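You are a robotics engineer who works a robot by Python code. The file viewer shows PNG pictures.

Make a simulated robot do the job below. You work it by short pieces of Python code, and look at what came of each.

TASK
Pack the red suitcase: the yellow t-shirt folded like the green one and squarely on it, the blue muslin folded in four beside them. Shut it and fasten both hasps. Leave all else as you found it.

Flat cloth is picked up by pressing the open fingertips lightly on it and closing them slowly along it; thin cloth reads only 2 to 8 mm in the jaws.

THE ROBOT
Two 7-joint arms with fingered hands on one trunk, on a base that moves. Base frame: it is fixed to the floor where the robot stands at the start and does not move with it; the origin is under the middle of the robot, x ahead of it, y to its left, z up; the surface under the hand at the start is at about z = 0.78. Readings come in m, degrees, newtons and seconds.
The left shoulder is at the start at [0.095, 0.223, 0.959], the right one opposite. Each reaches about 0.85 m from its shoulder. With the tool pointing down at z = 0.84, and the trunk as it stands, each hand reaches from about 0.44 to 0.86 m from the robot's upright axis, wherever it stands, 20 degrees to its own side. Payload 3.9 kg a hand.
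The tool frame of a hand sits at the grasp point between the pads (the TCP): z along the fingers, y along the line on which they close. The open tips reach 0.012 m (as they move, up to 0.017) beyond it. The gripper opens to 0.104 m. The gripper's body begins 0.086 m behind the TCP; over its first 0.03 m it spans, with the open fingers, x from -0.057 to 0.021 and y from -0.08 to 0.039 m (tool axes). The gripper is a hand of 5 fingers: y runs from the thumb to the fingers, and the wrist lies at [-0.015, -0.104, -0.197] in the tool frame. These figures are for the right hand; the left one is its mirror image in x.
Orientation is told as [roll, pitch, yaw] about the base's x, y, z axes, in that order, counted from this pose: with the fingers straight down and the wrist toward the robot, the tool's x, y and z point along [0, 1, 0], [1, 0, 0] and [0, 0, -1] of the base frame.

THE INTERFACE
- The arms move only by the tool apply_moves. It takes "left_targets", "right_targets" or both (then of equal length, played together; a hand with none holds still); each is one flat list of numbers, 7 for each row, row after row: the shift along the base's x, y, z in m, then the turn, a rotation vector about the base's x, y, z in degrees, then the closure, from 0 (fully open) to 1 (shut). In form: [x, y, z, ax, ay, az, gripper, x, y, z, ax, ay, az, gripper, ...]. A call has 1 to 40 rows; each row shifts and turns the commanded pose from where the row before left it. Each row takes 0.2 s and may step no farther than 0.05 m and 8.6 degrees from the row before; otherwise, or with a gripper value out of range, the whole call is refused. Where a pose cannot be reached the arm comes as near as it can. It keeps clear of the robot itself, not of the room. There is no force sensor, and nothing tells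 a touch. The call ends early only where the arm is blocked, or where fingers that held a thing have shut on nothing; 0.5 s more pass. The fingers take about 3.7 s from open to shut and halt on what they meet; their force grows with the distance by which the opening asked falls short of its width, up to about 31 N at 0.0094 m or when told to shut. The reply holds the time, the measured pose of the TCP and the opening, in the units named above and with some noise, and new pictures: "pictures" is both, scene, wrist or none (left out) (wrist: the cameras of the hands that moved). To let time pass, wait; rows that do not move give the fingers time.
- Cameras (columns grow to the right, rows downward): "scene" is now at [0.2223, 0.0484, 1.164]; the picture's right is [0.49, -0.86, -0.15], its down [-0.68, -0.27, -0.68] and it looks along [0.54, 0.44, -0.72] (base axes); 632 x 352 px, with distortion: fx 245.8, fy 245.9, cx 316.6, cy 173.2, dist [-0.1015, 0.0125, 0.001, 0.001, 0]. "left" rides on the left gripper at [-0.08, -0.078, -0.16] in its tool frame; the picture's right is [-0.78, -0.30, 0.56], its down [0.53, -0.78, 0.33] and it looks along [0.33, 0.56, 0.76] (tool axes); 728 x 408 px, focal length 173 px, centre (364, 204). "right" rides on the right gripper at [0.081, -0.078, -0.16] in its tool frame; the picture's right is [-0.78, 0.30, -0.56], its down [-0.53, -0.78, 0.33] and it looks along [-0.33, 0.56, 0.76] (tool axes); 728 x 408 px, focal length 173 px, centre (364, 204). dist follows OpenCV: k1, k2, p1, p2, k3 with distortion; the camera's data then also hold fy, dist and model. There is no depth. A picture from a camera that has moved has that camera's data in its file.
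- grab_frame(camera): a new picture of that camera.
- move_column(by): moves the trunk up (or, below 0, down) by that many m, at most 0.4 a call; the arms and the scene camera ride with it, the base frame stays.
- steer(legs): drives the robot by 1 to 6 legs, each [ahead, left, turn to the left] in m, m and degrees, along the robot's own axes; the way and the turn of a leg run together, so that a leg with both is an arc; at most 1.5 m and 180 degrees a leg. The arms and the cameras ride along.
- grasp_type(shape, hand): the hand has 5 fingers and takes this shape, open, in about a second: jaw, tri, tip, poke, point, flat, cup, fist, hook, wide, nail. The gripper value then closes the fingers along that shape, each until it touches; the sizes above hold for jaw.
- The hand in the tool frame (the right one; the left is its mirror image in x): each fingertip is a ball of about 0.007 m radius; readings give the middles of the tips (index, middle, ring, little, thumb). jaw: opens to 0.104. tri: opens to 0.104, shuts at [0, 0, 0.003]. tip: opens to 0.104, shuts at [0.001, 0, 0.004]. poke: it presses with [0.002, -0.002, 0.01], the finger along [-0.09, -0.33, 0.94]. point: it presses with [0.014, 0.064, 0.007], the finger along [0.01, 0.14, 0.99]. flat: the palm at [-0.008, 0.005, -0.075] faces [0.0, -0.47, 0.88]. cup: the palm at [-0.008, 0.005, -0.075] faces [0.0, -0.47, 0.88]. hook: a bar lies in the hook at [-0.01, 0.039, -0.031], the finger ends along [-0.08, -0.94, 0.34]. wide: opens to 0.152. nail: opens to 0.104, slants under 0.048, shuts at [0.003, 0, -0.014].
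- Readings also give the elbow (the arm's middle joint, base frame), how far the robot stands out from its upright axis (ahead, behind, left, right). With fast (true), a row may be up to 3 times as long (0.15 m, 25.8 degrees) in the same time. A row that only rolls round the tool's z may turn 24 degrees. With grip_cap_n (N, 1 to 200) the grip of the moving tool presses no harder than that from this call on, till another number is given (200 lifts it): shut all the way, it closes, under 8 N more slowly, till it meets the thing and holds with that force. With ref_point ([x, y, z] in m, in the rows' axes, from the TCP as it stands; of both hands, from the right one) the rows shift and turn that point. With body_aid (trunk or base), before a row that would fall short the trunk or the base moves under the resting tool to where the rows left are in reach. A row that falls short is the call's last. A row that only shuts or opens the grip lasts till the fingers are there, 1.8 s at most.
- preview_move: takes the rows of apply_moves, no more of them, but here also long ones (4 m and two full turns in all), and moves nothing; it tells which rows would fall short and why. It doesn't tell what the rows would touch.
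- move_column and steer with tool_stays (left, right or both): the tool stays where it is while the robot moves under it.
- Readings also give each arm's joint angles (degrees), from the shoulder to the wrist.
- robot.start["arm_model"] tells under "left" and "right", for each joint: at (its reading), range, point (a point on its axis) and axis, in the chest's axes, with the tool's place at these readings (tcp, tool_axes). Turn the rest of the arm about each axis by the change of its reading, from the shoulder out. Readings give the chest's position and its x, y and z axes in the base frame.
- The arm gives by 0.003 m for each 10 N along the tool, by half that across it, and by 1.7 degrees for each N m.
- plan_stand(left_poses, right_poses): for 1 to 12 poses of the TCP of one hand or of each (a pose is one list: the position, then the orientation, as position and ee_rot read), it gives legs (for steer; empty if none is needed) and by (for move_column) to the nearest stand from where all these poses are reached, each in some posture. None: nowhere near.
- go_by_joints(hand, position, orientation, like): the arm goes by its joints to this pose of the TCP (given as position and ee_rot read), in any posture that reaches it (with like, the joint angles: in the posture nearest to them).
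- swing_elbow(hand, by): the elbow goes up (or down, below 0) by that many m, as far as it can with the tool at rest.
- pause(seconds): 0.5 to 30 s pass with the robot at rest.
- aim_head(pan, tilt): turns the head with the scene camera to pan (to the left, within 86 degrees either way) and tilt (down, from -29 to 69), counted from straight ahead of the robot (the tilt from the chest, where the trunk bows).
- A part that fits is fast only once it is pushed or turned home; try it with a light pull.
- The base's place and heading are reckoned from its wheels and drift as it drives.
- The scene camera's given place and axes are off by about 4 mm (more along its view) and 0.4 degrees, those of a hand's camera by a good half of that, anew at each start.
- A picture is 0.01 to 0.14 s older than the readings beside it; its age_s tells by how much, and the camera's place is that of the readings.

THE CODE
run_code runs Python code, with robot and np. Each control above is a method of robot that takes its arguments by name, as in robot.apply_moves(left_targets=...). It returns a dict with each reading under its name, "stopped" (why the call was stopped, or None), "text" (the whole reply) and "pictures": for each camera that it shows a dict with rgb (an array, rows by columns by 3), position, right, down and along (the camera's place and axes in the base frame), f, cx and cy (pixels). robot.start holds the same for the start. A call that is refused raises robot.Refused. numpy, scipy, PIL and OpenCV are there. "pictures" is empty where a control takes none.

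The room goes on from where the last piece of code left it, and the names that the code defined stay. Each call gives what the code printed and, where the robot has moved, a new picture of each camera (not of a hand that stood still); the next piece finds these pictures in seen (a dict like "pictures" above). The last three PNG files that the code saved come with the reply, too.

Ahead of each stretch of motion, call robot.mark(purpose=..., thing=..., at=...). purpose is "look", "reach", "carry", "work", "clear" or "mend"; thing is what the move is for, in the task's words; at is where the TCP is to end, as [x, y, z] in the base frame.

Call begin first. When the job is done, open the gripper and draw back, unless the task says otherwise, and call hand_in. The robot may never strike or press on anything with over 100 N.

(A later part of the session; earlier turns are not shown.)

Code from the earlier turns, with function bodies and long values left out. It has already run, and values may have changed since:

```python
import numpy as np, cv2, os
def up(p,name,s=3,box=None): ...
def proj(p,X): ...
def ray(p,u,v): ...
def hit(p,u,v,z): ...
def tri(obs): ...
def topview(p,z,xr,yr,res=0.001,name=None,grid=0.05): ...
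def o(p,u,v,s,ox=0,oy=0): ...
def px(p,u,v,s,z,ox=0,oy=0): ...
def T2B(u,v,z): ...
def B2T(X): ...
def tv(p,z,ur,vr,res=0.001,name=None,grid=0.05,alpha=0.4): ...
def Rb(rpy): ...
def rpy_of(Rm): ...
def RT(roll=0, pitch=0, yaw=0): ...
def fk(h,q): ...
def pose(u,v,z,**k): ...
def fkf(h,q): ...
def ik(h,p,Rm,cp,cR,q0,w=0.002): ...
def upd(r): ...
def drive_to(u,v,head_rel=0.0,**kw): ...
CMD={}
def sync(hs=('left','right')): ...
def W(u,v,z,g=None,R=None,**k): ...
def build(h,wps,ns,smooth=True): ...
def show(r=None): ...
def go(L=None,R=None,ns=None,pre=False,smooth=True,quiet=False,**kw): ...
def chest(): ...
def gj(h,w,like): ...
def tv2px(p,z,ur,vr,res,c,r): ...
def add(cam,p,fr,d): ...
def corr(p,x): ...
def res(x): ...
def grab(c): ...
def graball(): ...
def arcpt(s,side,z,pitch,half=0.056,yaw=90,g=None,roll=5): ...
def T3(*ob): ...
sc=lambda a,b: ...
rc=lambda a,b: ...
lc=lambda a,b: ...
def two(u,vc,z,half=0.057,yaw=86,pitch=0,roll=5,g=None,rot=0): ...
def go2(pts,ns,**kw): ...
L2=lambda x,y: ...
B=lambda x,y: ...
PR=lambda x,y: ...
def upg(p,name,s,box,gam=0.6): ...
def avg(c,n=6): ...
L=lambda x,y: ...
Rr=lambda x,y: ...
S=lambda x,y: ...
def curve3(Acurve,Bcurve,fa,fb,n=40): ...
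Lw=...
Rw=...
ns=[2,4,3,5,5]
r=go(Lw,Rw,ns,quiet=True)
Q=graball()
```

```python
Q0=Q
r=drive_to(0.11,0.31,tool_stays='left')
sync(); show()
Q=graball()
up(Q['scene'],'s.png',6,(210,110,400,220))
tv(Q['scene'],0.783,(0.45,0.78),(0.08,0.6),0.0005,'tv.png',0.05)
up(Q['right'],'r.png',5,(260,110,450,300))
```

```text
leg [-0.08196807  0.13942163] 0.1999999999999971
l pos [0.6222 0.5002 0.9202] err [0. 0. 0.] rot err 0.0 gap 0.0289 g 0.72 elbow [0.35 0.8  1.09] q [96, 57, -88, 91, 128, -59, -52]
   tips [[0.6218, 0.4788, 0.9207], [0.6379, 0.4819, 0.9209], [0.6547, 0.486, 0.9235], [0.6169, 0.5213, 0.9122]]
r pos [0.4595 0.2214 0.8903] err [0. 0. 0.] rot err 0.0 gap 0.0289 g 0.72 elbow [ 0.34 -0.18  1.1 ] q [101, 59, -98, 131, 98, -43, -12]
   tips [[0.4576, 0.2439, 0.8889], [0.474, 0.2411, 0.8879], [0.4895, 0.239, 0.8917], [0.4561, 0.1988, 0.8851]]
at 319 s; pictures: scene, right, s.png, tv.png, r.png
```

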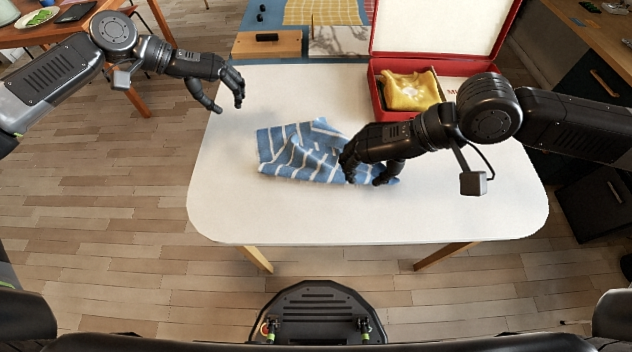

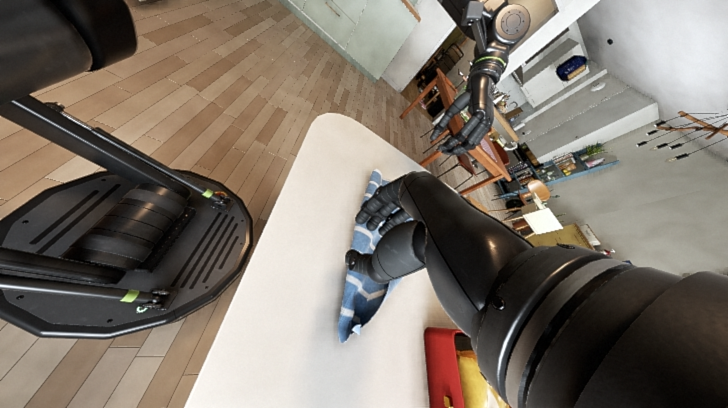

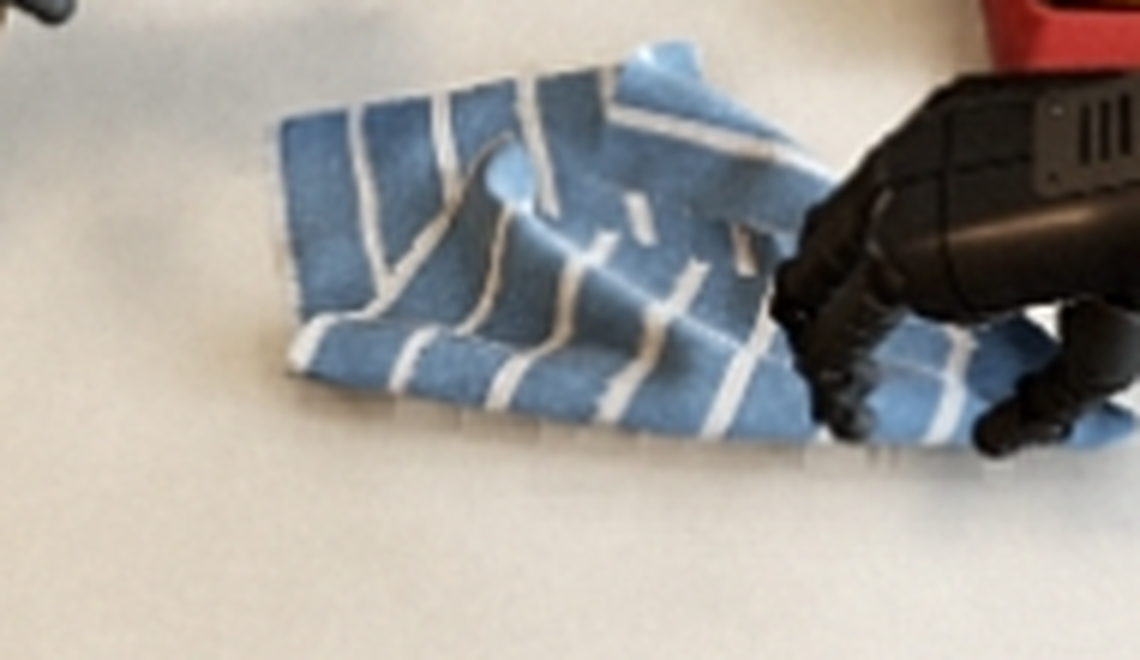

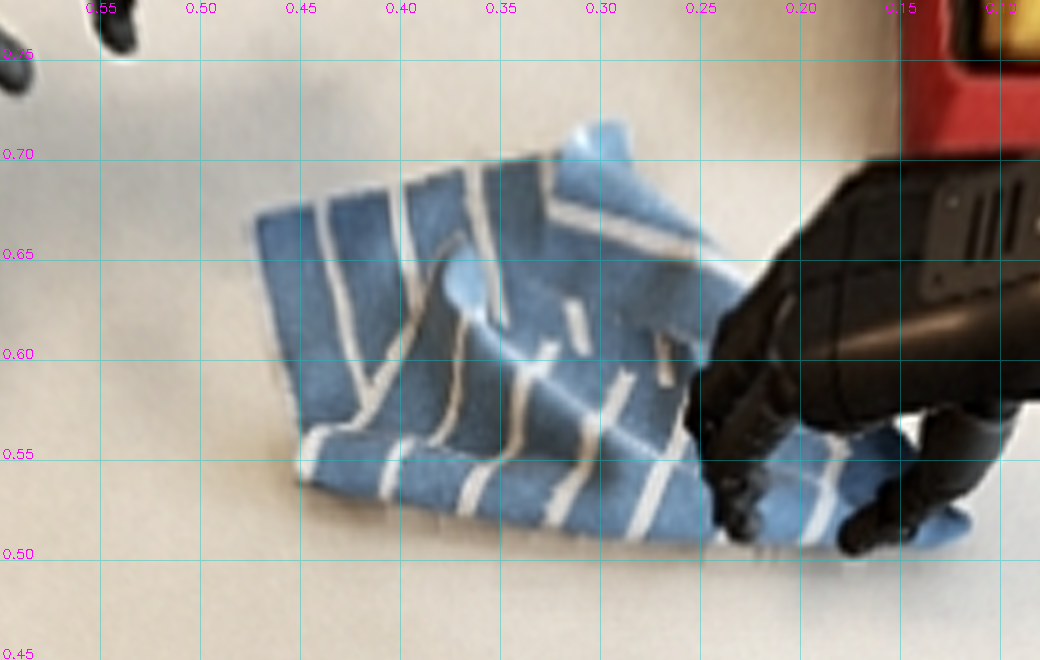

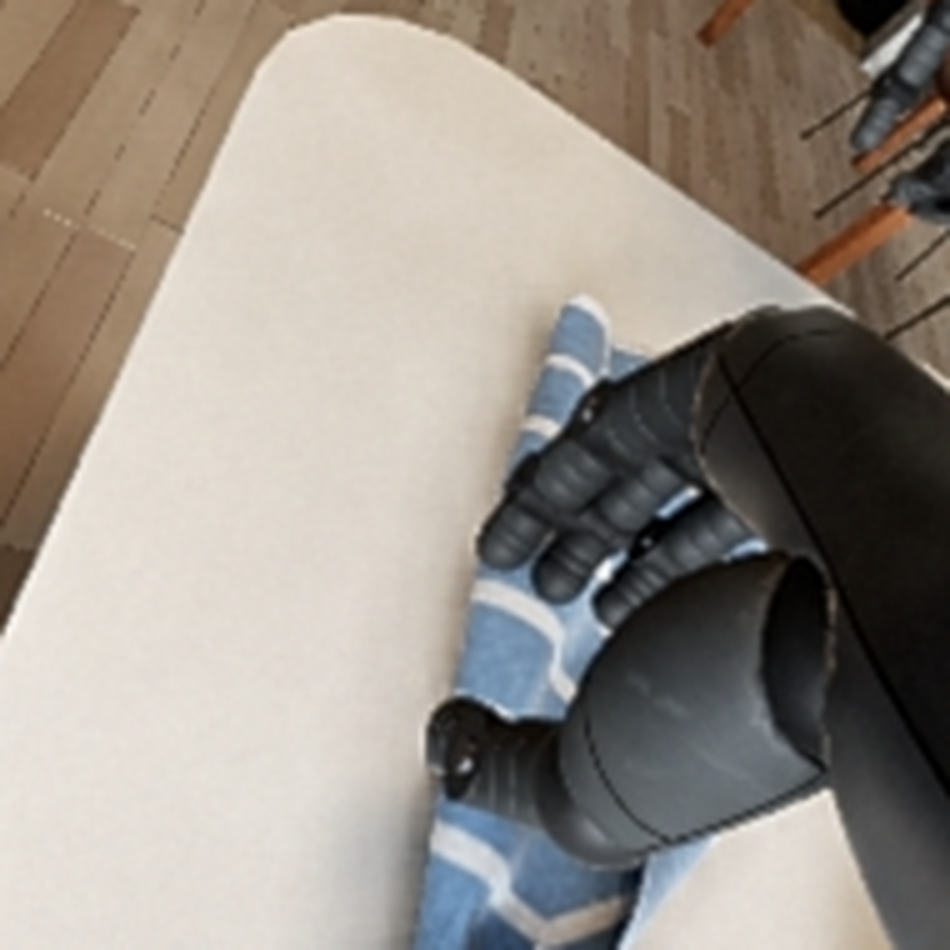

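```python
L=lambda x,y:o(Q['left'],x,y,4,320,60)
L0=lambda x,y:o(Q0['left'],x,y,4,320,60)
R0=lambda x,y:o(Q0['right'],x,y,5,260,90)
S0=lambda x,y:o(Q0['scene'],x,y,5,160,110)
S=lambda x,y:o(Q['scene'],x,y,6,210,110)
print('N tip',T3(S(512,133),S0(390,242),L0(262,572)), T3(S(512,133),S0(390,242),R0(622,355)))
print('stripe1 at edge',T3(S(530,205),S0(398,308),R0(575,355)))
print('stripe1 crest',T3(S(508,207),S0(372,312),R0(572,310)))
print('curl left',T3(S(485,180),S0(355,285),R0(585,305)))
print('K',T3(S(272,122),S0(188,225),L0(255,790)))
print('stripe2 end',T3(S(610,233),S0(466,330),R0(543,392)))
up(Q0['left'],'l.png',12,(370,165,440,230)); up(Q0['right'],'r.png',14,(350,130,400,180))
```

```text
N tip (array([0.654, 0.364, 0.795]), [1.0, 1.0, 1.3]) (array([0.651, 0.365, 0.795]), [1.0, 1.1, 0.9])
stripe1 at edge (array([0.624, 0.358, 0.782]), [0.3, 0.8, 0.7])
stripe1 crest (array([0.609, 0.364, 0.8  ]), [0.6, 0.9, 0.4])
curl left (array([0.62 , 0.374, 0.802]), [0.8, 1.3, 1.2])
K (array([0.672, 0.476, 0.783]), [0.6, 0.2, 1.1])
stripe2 end (array([0.611, 0.323, 0.779]), [0.3, 0.4, 0.2])
at 319 s; pictures: l.png, r.png
```

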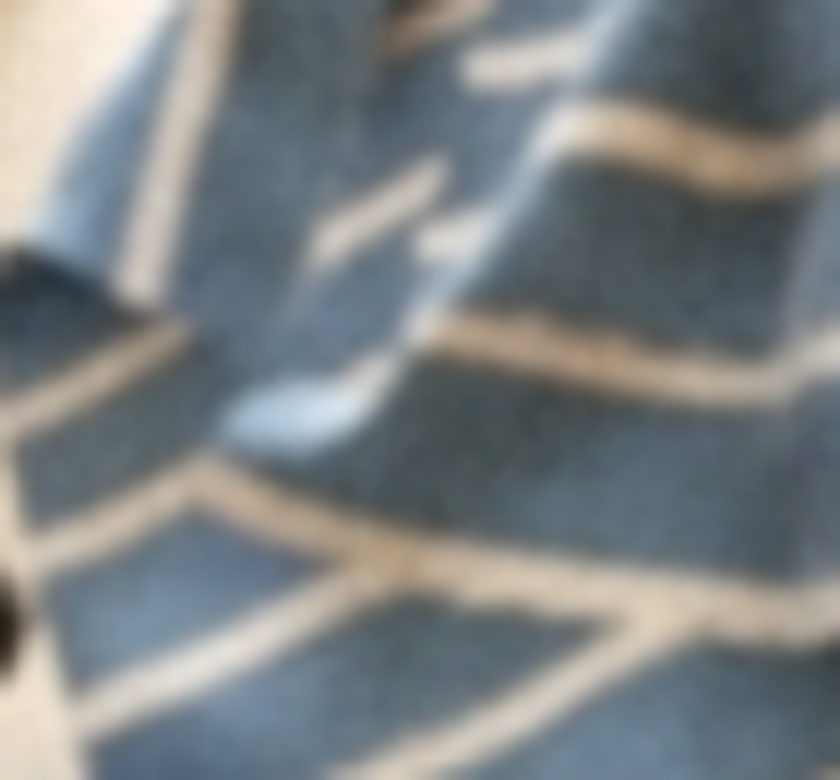

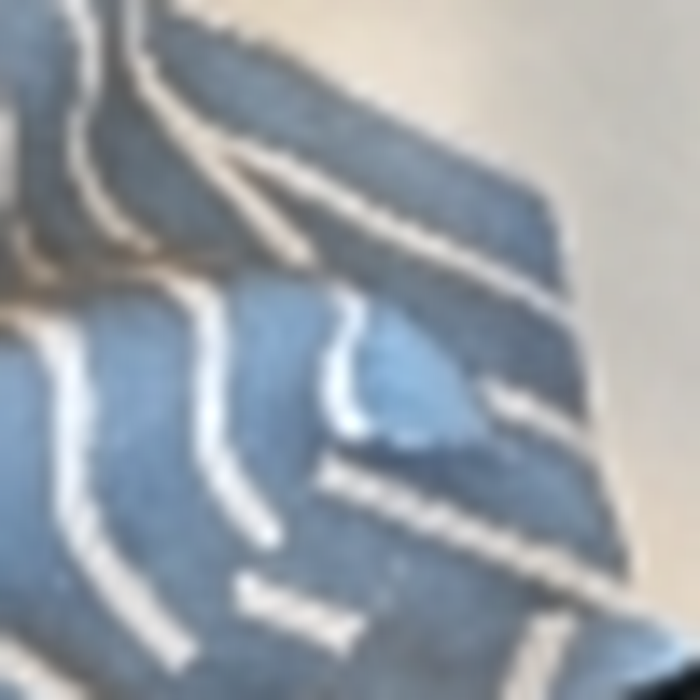

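```python
kl=dict(yaw=-79,roll=0); kr=dict(yaw=92,roll=0)
Lw=[W(0.645,0.50,0.90,0.78,yaw=-78,roll=-8),W(0.658,0.495,0.86,0.8,yaw=-79,roll=-6)]
Rw=[W(0.56,0.31,0.885,0.68,yaw=86,roll=3),W(0.636,0.372,0.835,0.68,**kr)]
r=go(Lw,Rw,[4,4],pre=True)
if 'every row' in r['text']:
    robot.mark(purpose="reach",thing="blue muslin corners",at=list(T2B(0.636,0.372,0.795)))
    r=go(Lw,Rw,[4,4])
    Q=graball()
    up(Q['right'],'r.png',7,(270,150,410,290))
    up(Q['left'],'l.png',7,(350,150,490,290))
```

```text
Traceback (most recent call last):
  File "code105", line 2, in <module>
    Lw=[W(0.645,0.50,0.90,0.78,yaw=-78,roll=-8),W(0.658,0.495,0.86,0.8,yaw=-79,roll=-6)]
        ~^^^^^^^^^^^^^^^^^^^^^^^^^^^^^^^^^^^^^^
  File "code8", line 11, in W
    return (T2B(u,v,z), R if R is not None else (RT(**k) if k else None), g)
                                                 ~~^^^^^
  File "code4", line 12, in RT
    return (Rot.from_rotvec(U*np.radians(roll))*Rot.from_rotvec(V*np.radians(pitch))*Rot.from_rotvec(Z*(TH+np.radians(yaw)))).as_matrix()@R0
           ~~~~~~~~~~~~~~~~~~~~~~~~~~~~~~~~~~~~~~~~~~~~~~~~~~~~~~~~~~~~~~~~~~~~~~~~~~~~~~~~~~~~~~~~~~~~~~~~~~~~~~~~~~~~~~~~~~~~~~~~~~~~~~^~~
ValueError: matmul: Input operand 1 does not have enough dimensions (has 0, gufunc core with signature (n?,k),(k,m?)->(n?,m?) requires 1)
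at 319 s; pictures: none, as the robot has not moved
```

```python
R0=np.array([[0,1,0],[1,0,0],[0,0,-1]],float).T
print(np.round(RT(yaw=-76,roll=-12),3)); print(CMD['left'] if 'left' in CMD else CMD)
kl=dict(yaw=-79,roll=0); kr=dict(yaw=92,roll=0)
Lw=[W(0.645,0.50,0.90,0.78,yaw=-78,roll=-8),W(0.658,0.495,0.86,0.8,yaw=-79,roll=-6)]
Rw=[W(0.56,0.31,0.885,0.68,yaw=86,roll=3),W(0.636,0.372,0.835,0.68,**kr)]
r=go(Lw,Rw,[4,4],pre=True)
```

```text
[[ 0.854  0.516  0.063]
 [ 0.517 -0.832 -0.198]
 [-0.05   0.202 -0.978]]
[array([0.443 , 0.6641, 0.9202]), array([[ 0.85330603,  0.51745887,  0.06407137],
       [ 0.51905148, -0.83133244, -0.19867545],
       [-0.04954176,  0.2027873 , -0.97796878]]), 0.72]
left rows 8 max step 0.012 m 1.1 deg
right rows 8 max step 0.037 m 1.7 deg
every row is in reach
left fingertips at the last pose, as now bent (base frame): [[0.483, 0.649, 0.858], [0.498, 0.656, 0.858], [0.513, 0.665, 0.862], [0.527, 0.671, 0.874], [0.467, 0.69, 0.855]]
right fingertips at the last pose, as now bent (base frame): [[0.482, 0.565, 0.831], [0.498, 0.571, 0.831], [0.512, 0.577, 0.834], [0.527, 0.584, 0.847], [0.502, 0.524, 0.832]]
at 319 s; pictures: scene
```

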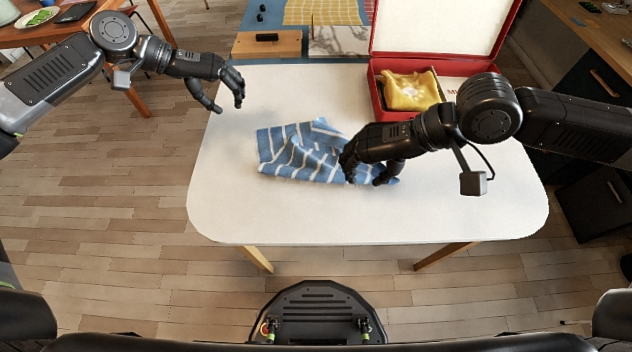

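```python
robot.mark(purpose="reach",thing="blue muslin corners",at=list(T2B(0.636,0.372,0.795)))
r=go(Lw,Rw,[4,4])
Q=graball()
up(Q['right'],'r.png',7,(270,150,410,290))
up(Q['left'],'l.png',7,(350,150,490,290))
```

```text
t 321.0
l pos [0.6573 0.4953 0.8595] err [-0.7  0.3 -0.5] rot err 0.3 gap 0.022 g 0.80 elbow [0.38 0.76 1.07] q [91, 48, -89, 80, 123, -60, -58]
   tips [[0.6549, 0.4763, 0.8575], [0.6713, 0.4788, 0.8569], [0.6875, 0.4808, 0.8615], [0.6543, 0.5138, 0.8544]]
r pos [0.6366 0.373  0.8348] err [ 0.6  1.  -0.2] rot err 0.1 gap 0.0313 g 0.68 elbow [0.48 0.02 1.06] q [92, 15, -93, 72, 111, -55, -43]
   tips [[0.6294, 0.397, 0.8305], [0.6462, 0.3965, 0.8305], [0.6626, 0.3977, 0.8341], [0.6371, 0.3494, 0.8322]]
at 321 s; pictures: scene, right, left, r.png, l.png
```

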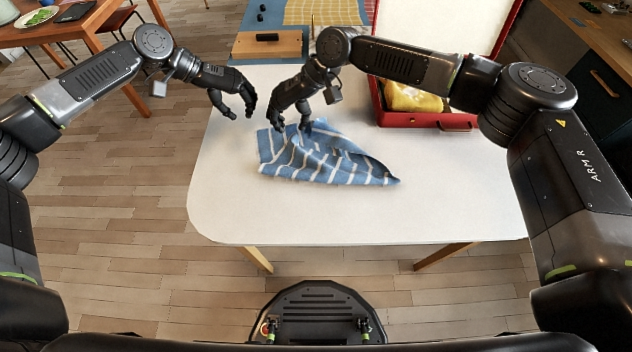

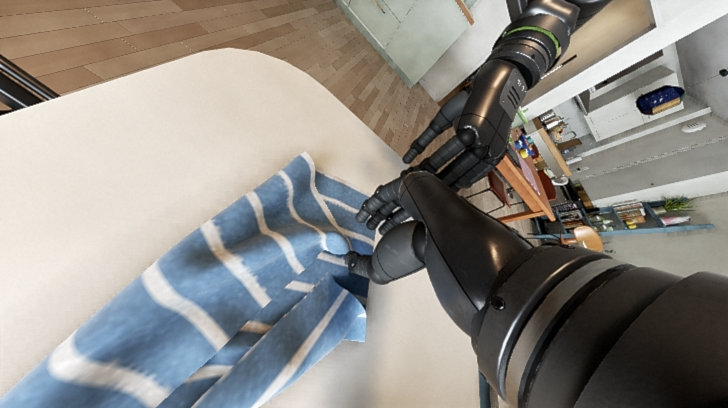

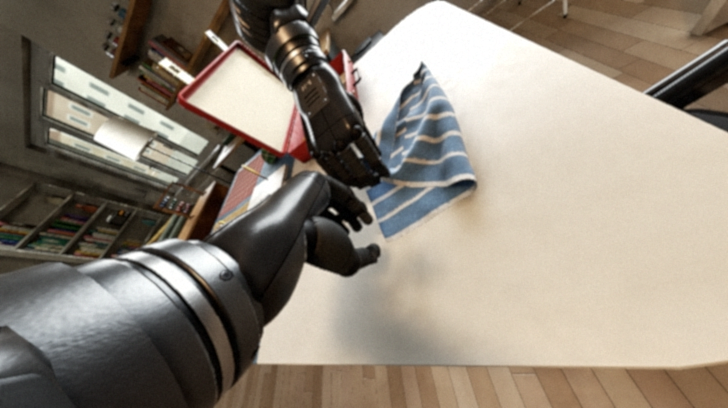

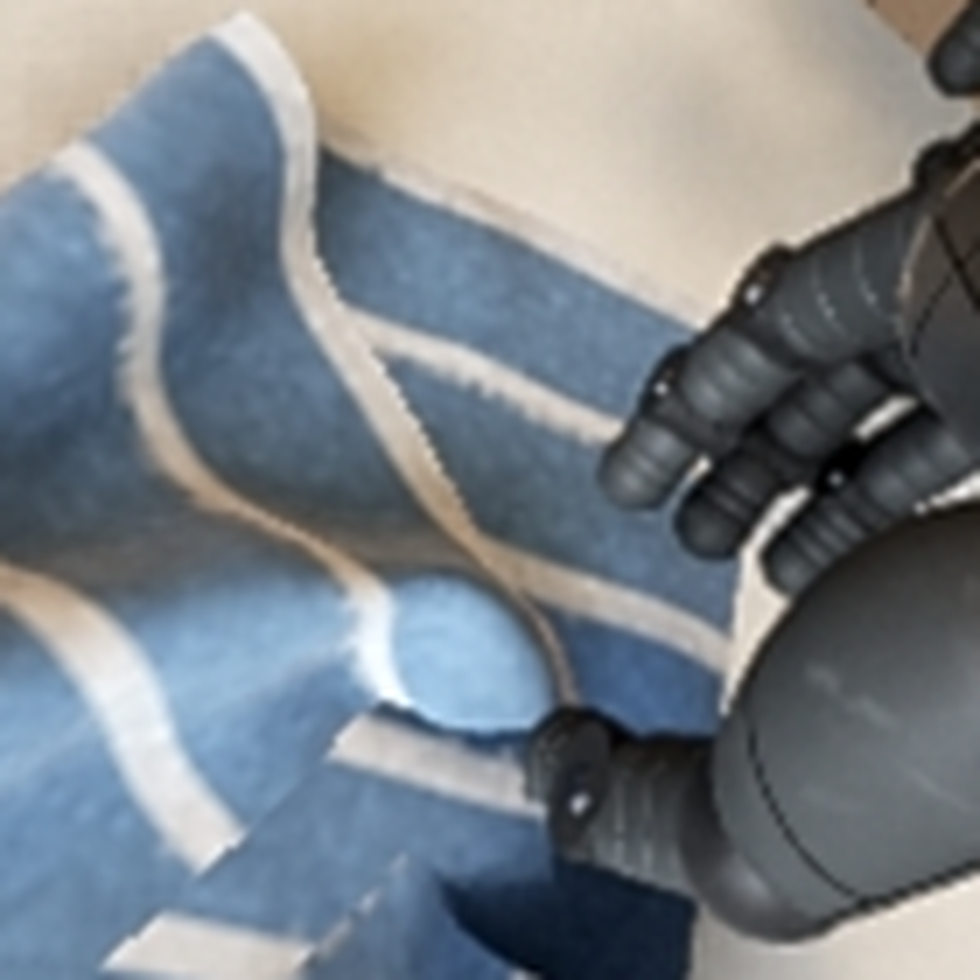

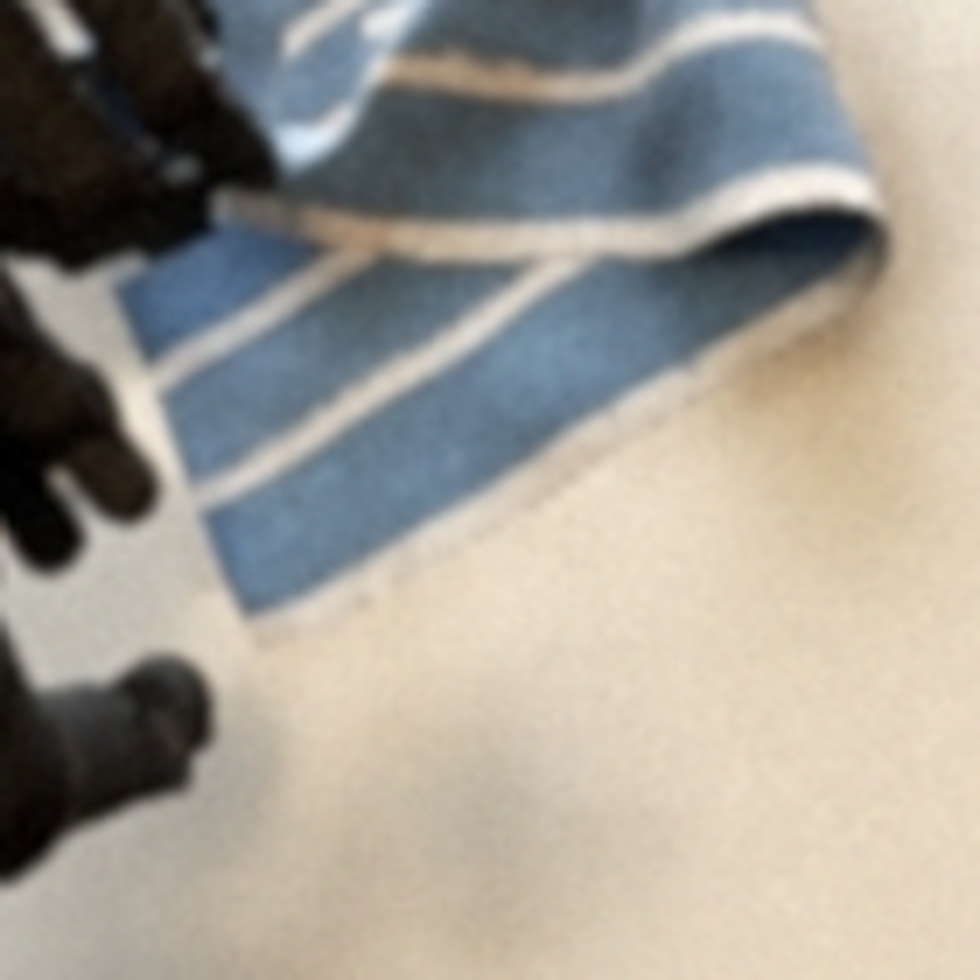

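```python
for pt in [(262,650),(480,520)]:
    print(pt,np.round(B2T(hit(Q['left'],pt[0]/7+350,pt[1]/7+150,0.782)),4))
for pt in [(570,700),(530,610),(480,545),(470,735),(410,708)]:
    print(pt,np.round(B2T(hit(Q['right'],pt[0]/7+270,pt[1]/7+150,0.785)),4))
r=go(None,[W(0.636,0.372,0.796,0.68,**kr)],[3],quiet=True)
r=go(None,[W(0.636,0.372,0.795,1.0,**kr)]*2,[8,2],grip_cap_n=8)
r=go(None,[W(0.625,0.37,0.83,1.0,**kr),W(0.575,0.365,0.86,1.0,**kr)],[2,3])
Q=graball()
up(Q['right'],'r.png',5,(230,130,430,330))
up(Q['left'],'l.png',5,(340,90,540,290))
```

```text
(262, 650) [0.6703 0.4822 0.782 ]
(480, 520) [0.6177 0.4699 0.782 ]
(570, 700) [0.6577 0.375  0.785 ]
(530, 610) [0.6425 0.3864 0.785 ]
(480, 545) [0.6276 0.3922 0.785 ]
(470, 735) [0.6416 0.3596 0.785 ]
(410, 708) [0.629  0.3585 0.785 ]
t 325.7
l pos [0.6574 0.4955 0.8598] err [-0.6  0.5 -0.2] rot err 0.2 gap 0.022 g 0.80 elbow [0.38 0.76 1.07] q [91, 48, -89, 80, 123, -60, -58]
   tips [[0.655, 0.4765, 0.8578], [0.6714, 0.4791, 0.8573], [0.6876, 0.4812, 0.8618], [0.6544, 0.5141, 0.8547]]
r pos [0.6362 0.3721 0.7956] err [0.2 0.1 0.6] rot err 0.2 gap 0.0085 g 1.00 elbow [0.47 0.03 1.04] q [88, 14, -93, 70, 109, -53, -45]
   tips [[0.6301, 0.3808, 0.7926], [0.6466, 0.3818, 0.7923], [0.6617, 0.3798, 0.7946], [0.6354, 0.3682, 0.7957]]
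t 327.2
l pos [0.6574 0.4957 0.8598] err [-0.6  0.7 -0.2] rot err 0.2 gap 0.022 g 0.80 elbow [0.38 0.76 1.07] q [91, 48, -89, 80, 123, -60, -58]
   tips [[0.6549, 0.4767, 0.8578], [0.6713, 0.4793, 0.8573], [0.6875, 0.4813, 0.8618], [0.6543, 0.5142, 0.8547]]
r pos [0.5747 0.3646 0.86  ] err [-0.3 -0.4  0. ] rot err 0.2 gap 0.0021 g 1.00 elbow [ 0.47 -0.02  1.09] q [97, 22, -96, 91, 107, -51, -29]
   tips [[0.5693, 0.3734, 0.856], [0.5854, 0.3703, 0.8565], [0.6014, 0.369, 0.8593], [0.5746, 0.3612, 0.8589]]
at 327 s; pictures: scene, right, r.png, l.png
```

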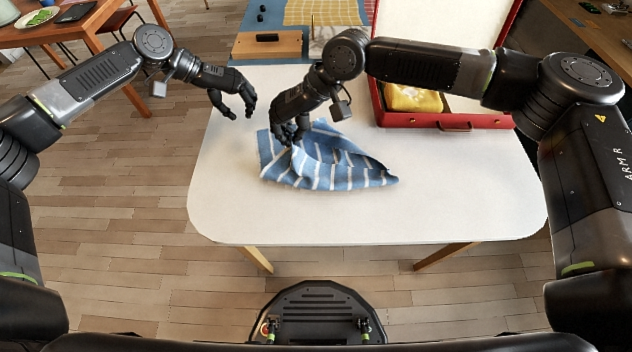

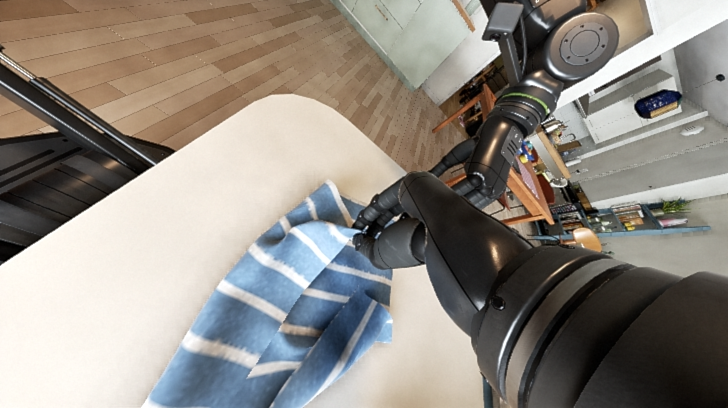

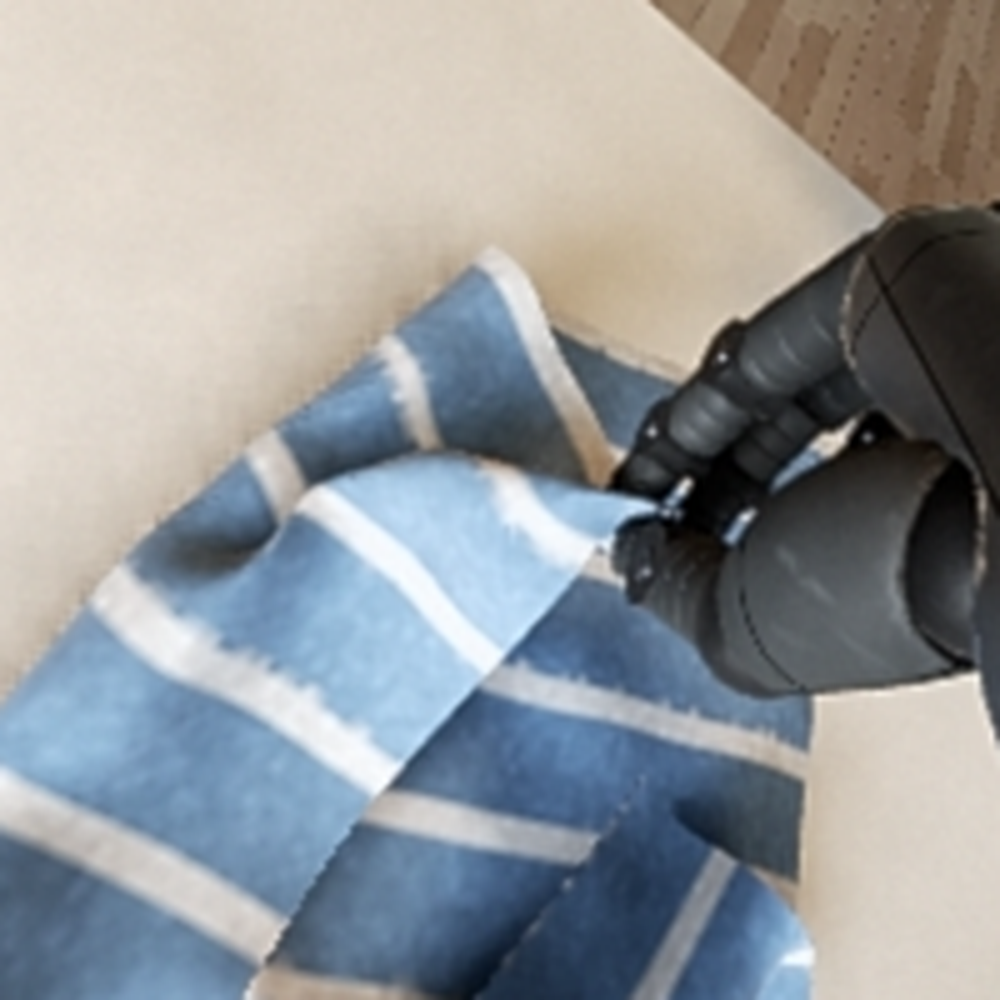

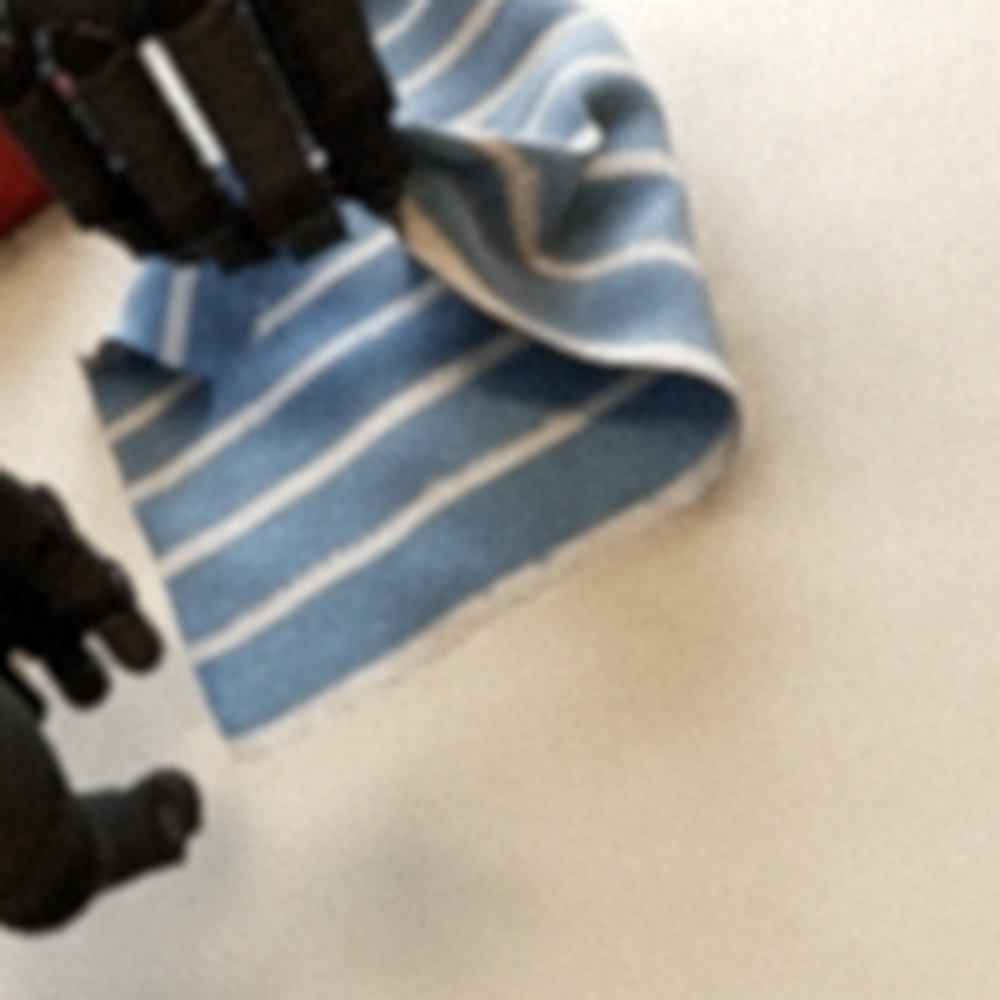

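```python
kl=dict(yaw=-77,roll=0)
r=go([W(0.658,0.472,0.82,0.79,**kl),W(0.658,0.468,0.7915,0.79,**kl)],[W(0.545,0.365,0.872,1.0,**kr),W(0.52,0.365,0.88,1.0,**kr)],[3,3])
r=go([W(0.659,0.465,0.7905,1.0,**kl)]*2,None,[8,2],grip_cap_n=8)
robot.mark(purpose="work",thing="blue muslin (hang it out by two corners)",at=list(T2B(0.47,0.48,1.13)))
r=go([W(0.675,0.455,0.86,1.0,**kl)],[W(0.49,0.385,0.90,1.0,**kr)],[4])
Q=graball()
up(Q['scene'],'s.png',5,(200,60,420,220))
up(Q['left'],'l.png',4,(320,60,580,300))
```

```text
t 329.1
l pos [0.6582 0.468  0.7926] err [0.2 0.  1.1] rot err 0.2 gap 0.0221 g 0.79 elbow [0.4  0.74 1.05] q [89, 43, -95, 81, 115, -52, -52]
   tips [[0.6565, 0.4493, 0.7887], [0.6728, 0.4525, 0.7885], [0.6889, 0.4546, 0.7933], [0.6545, 0.4869, 0.7893]]
r pos [0.5198 0.365  0.8804] err [-0.2 -0.   0.4] rot err 0.2 gap 0.0 g 1.00 elbow [ 0.46 -0.03  1.11] q [101, 24, -97, 104, 102, -48, -17]
   tips [[0.5144, 0.3738, 0.8764], [0.5312, 0.3701, 0.8772], [0.5472, 0.3685, 0.8791], [0.5201, 0.3629, 0.8786]]
t 333.8
l pos [0.6588 0.465  0.7929] err [-0.2  0.   2.4] rot err 0.2 gap 0.0 g 1.00 elbow [0.4  0.74 1.05] q [89, 42, -95, 81, 114, -52, -51]
   tips [[0.6529, 0.4585, 0.7884], [0.6701, 0.4676, 0.7886], [0.6856, 0.4724, 0.7924], [0.6579, 0.4681, 0.7896]]
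r pos [0.5198 0.3651 0.8803] err [-0.2  0.1  0.3] rot err 0.2 gap 0.0 g 1.00 elbow [ 0.46 -0.03  1.11] q [101, 24, -97, 104, 103, -48, -17]
   tips [[0.5144, 0.3739, 0.8763], [0.5313, 0.3702, 0.8771], [0.5472, 0.3686, 0.879], [0.5201, 0.363, 0.8785]]
t 335.0
l pos [0.6751 0.4554 0.8607] err [0.1 0.4 0.7] rot err 0.2 gap 0.0 g 1.00 elbow [0.41 0.73 1.08] q [95, 40, -93, 79, 116, -58, -48]
   tips [[0.6702, 0.4506, 0.8564], [0.6864, 0.4539, 0.8568], [0.7025, 0.459, 0.861], [0.6751, 0.4621, 0.8566]]
r pos [0.4897 0.3849 0.9005] err [-0.3 -0.1  0.5] rot err 0.2 gap 0.0 g 1.00 elbow [ 0.46 -0.02  1.13] q [104, 22, -96, 108, 100, -48, -8]
   tips [[0.4843, 0.3937, 0.8965], [0.5011, 0.39, 0.8973], [0.5171, 0.3884, 0.8992], [0.49, 0.3828, 0.8987]]
at 335 s; pictures: scene, right, left, s.png, l.png
```

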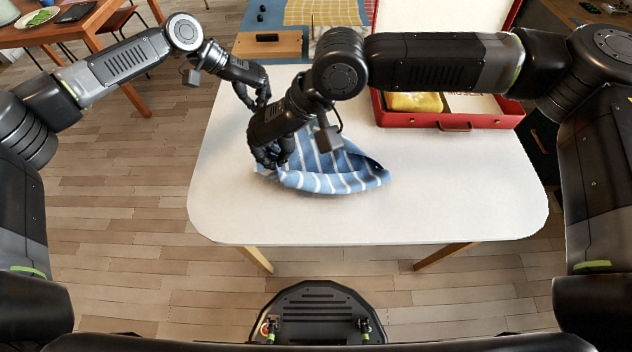

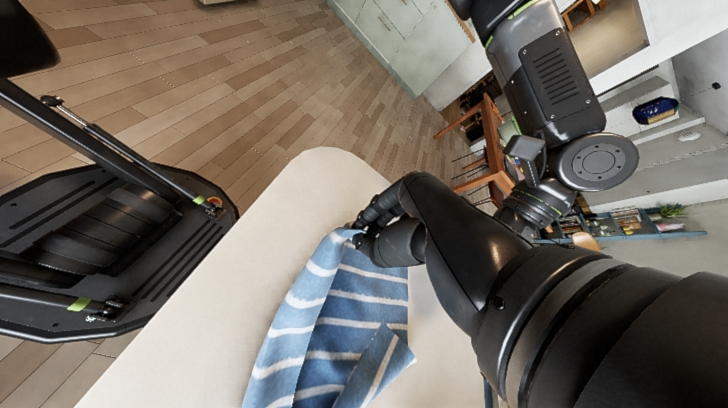

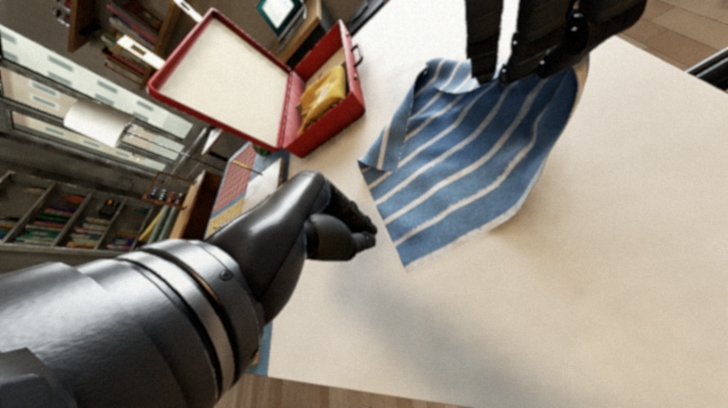

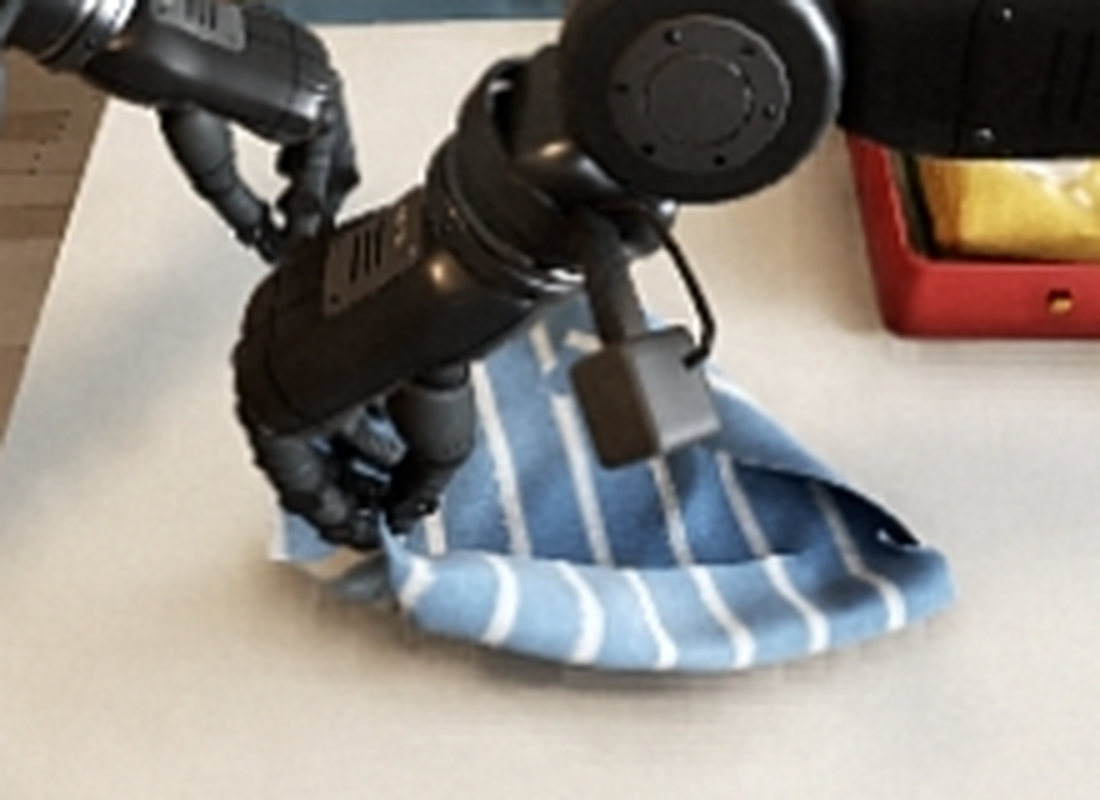

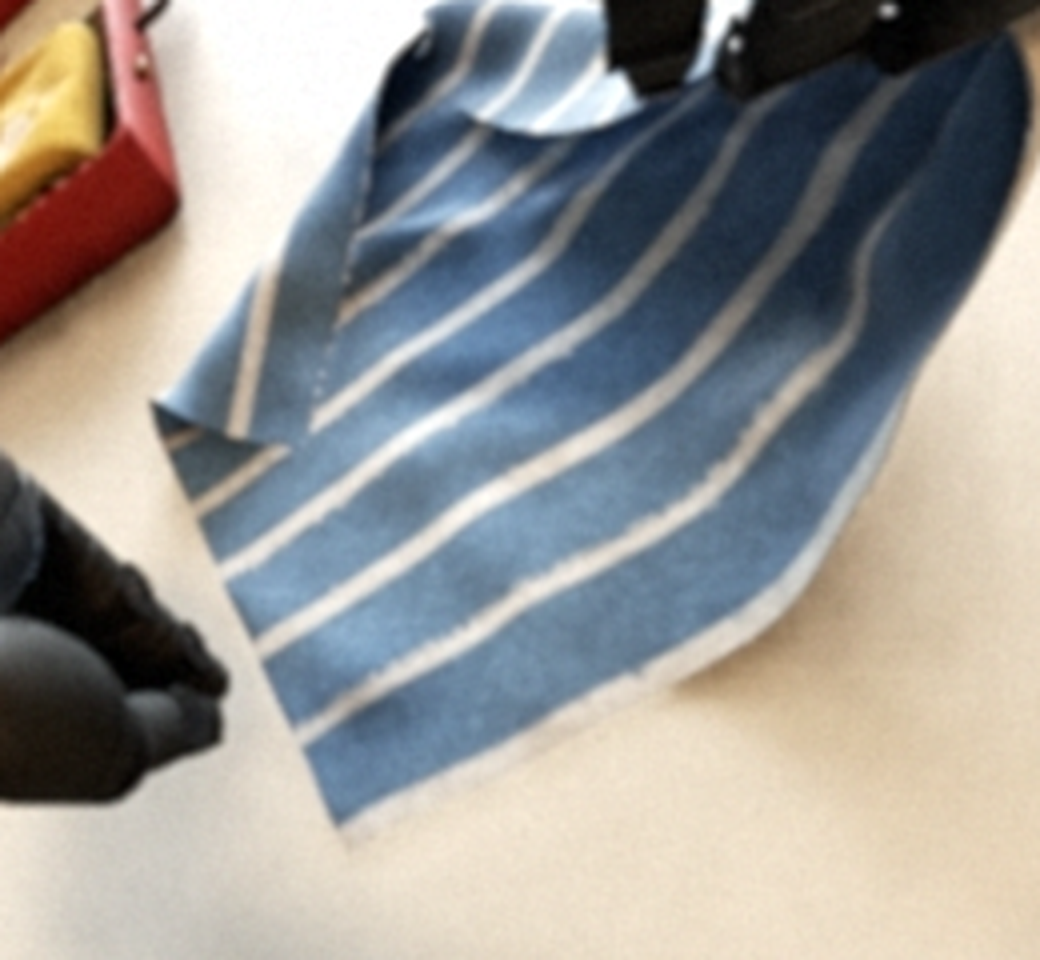

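```python
for pt in [(350,848),(660,700),(300,740),(258,650),(155,403)]:
    print(pt,np.round(B2T(hit(Q['left'],pt[0]/4+320,pt[1]/4+60,0.782)),4))
up(Q['left'],'l.png',10,(380,220,470,285))
```

```text
(350, 848) [0.6672 0.4955 0.782 ]
(660, 700) [0.5672 0.4715 0.782 ]
(300, 740) [0.6772 0.4567 0.782 ]
(258, 650) [0.6873 0.418  0.782 ]
(155, 403) [0.7199 0.2695 0.782 ]
at 335 s; pictures: l.png
```

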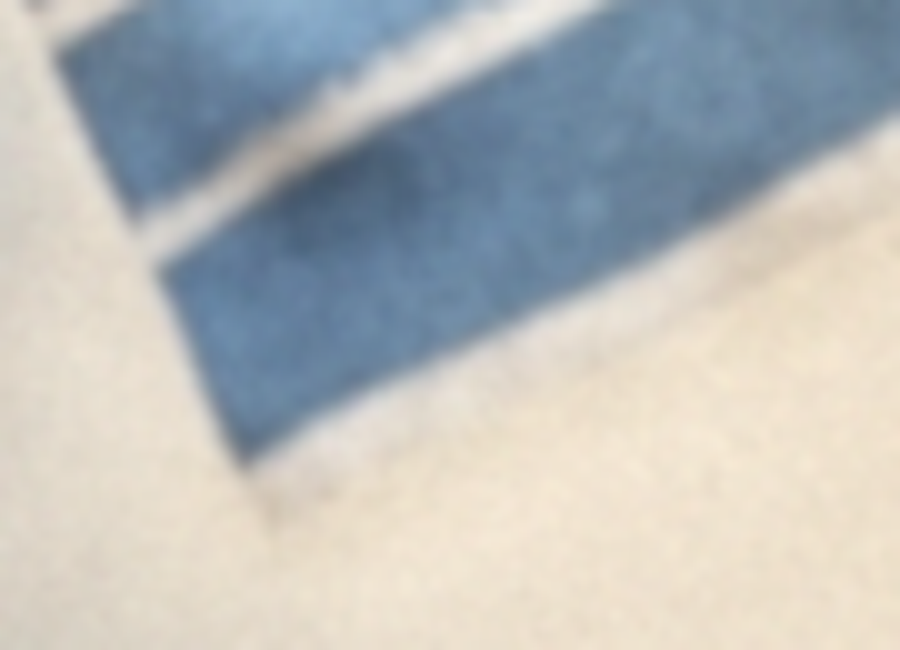

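```python
robot.mark(purpose="mend",thing="blue muslin corner",at=list(T2B(0.657,0.468,0.791)))
kl=dict(yaw=-77,roll=-4)
r=go([W(0.662,0.465,0.825,0.78,**kl),W(0.6575,0.4665,0.791,0.78,**kl)],None,[4,3])
r=go([W(0.6575,0.4665,0.7905,1.0,yaw=-77,roll=-6)]*2,None,[9,2],grip_cap_n=8)
r=go([W(0.662,0.462,0.83,1.0,yaw=-77,roll=-6)],None,[3])
Q=graball()
up(Q['left'],'l.png',5,(320,130,520,320))
```

```text
t 337.1
l pos [0.6577 0.4672 0.7938] err [0.2 0.7 2.8] rot err 0.3 gap 0.0233 g 0.78 elbow [0.4  0.74 1.04] q [87, 44, -93, 80, 118, -51, -55]
   tips [[0.6562, 0.4474, 0.791], [0.6728, 0.4514, 0.7906], [0.6893, 0.4556, 0.7948], [0.6533, 0.4866, 0.7895]]
r pos [0.4895 0.3847 0.9005] err [-0.5 -0.3  0.5] rot err 0.2 gap 0.0 g 1.00 elbow [ 0.46 -0.02  1.13] q [104, 22, -96, 108, 100, -48, -8]
   tips [[0.4841, 0.3935, 0.8965], [0.501, 0.3898, 0.8973], [0.5169, 0.3882, 0.8992], [0.4898, 0.3826, 0.8987]]
t 339.8
l pos [0.6576 0.4665 0.7911] err [0.1 0.  0.6] rot err 0.1 gap 0.0059 g 1.00 elbow [0.39 0.75 1.04] q [85, 44, -92, 80, 120, -51, -57]
   tips [[0.6544, 0.458, 0.7889], [0.67, 0.4611, 0.7892], [0.6868, 0.468, 0.7907], [0.6563, 0.4702, 0.7897]]
r pos [0.4899 0.3847 0.9003] err [-0.1 -0.3  0.3] rot err 0.2 gap 0.0 g 1.00 elbow [ 0.46 -0.02  1.13] q [104, 22, -96, 108, 100, -48, -8]
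   tips [[0.4844, 0.3935, 0.8963], [0.5013, 0.3898, 0.8971], [0.5172, 0.3882, 0.899], [0.4901, 0.3826, 0.8985]]
STOPPED: stopped in row 3 (left hand): the held thing left the tool; the commanded pose is now the measured one
time: 340.9
left_position: [0.4925, 0.64, 0.8303]
left_ee_rot: [-1.3, -5.7, -59.4]
left_finger_gap: 0.0
left_shape: jaw
left_fingertips: [[-0.0071, 0.0045, 0.0035], [0.0113, 0.0053, 0.0029], [0.028, 0.0038, -0.0001], [0.0416, 0.0066, -0.0127], [-0.0003, -0.0045, 0.0031]]
left_joint angles: [90.2, 44.5, -92.4, 80.8, 120.8, -53.2, -54.0]
left_elbow: [0.155, 0.832, 1.06]
right_position: [0.3515, 0.5143, 0.9004]
right_ee_rot: [-0.1, 0.1, 109.6]
right_finger_gap: 0.0
right_shape: jaw
right_fingertips: [[0.0051, 0.009, 0.004], [-0.0116, 0.0047, 0.0032], [-0.0275, 0.0025, 0.0013], [-0.043, 0.0039, -0
t 340.9
l pos [0.6622 0.4623 0.8303] err [0.2 0.3 0.3] rot err 0.2 gap 0.0 g 1.00 elbow [0.4  0.75 1.06] q [90, 44, -92, 81, 121, -53, -54]
   tips [[0.6563, 0.456, 0.8274], [0.6744, 0.4594, 0.8277], [0.6903, 0.4649, 0.8301], [0.6609, 0.4663, 0.8268]]
r pos [0.4899 0.3848 0.9004] err [-0.1 -0.2  0.4] rot err 0.2 gap 0.0 g 1.00 elbow [ 0.46 -0.02  1.13] q [104, 22, -96, 108, 100, -48, -8]
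   tips [[0.4845, 0.3936, 0.8964], [0.5013, 0.3899, 0.8972], [0.5173, 0.3883, 0.8991], [0.4902, 0.3827, 0.8986]]
at 341 s; pictures: scene, left, l.png
```

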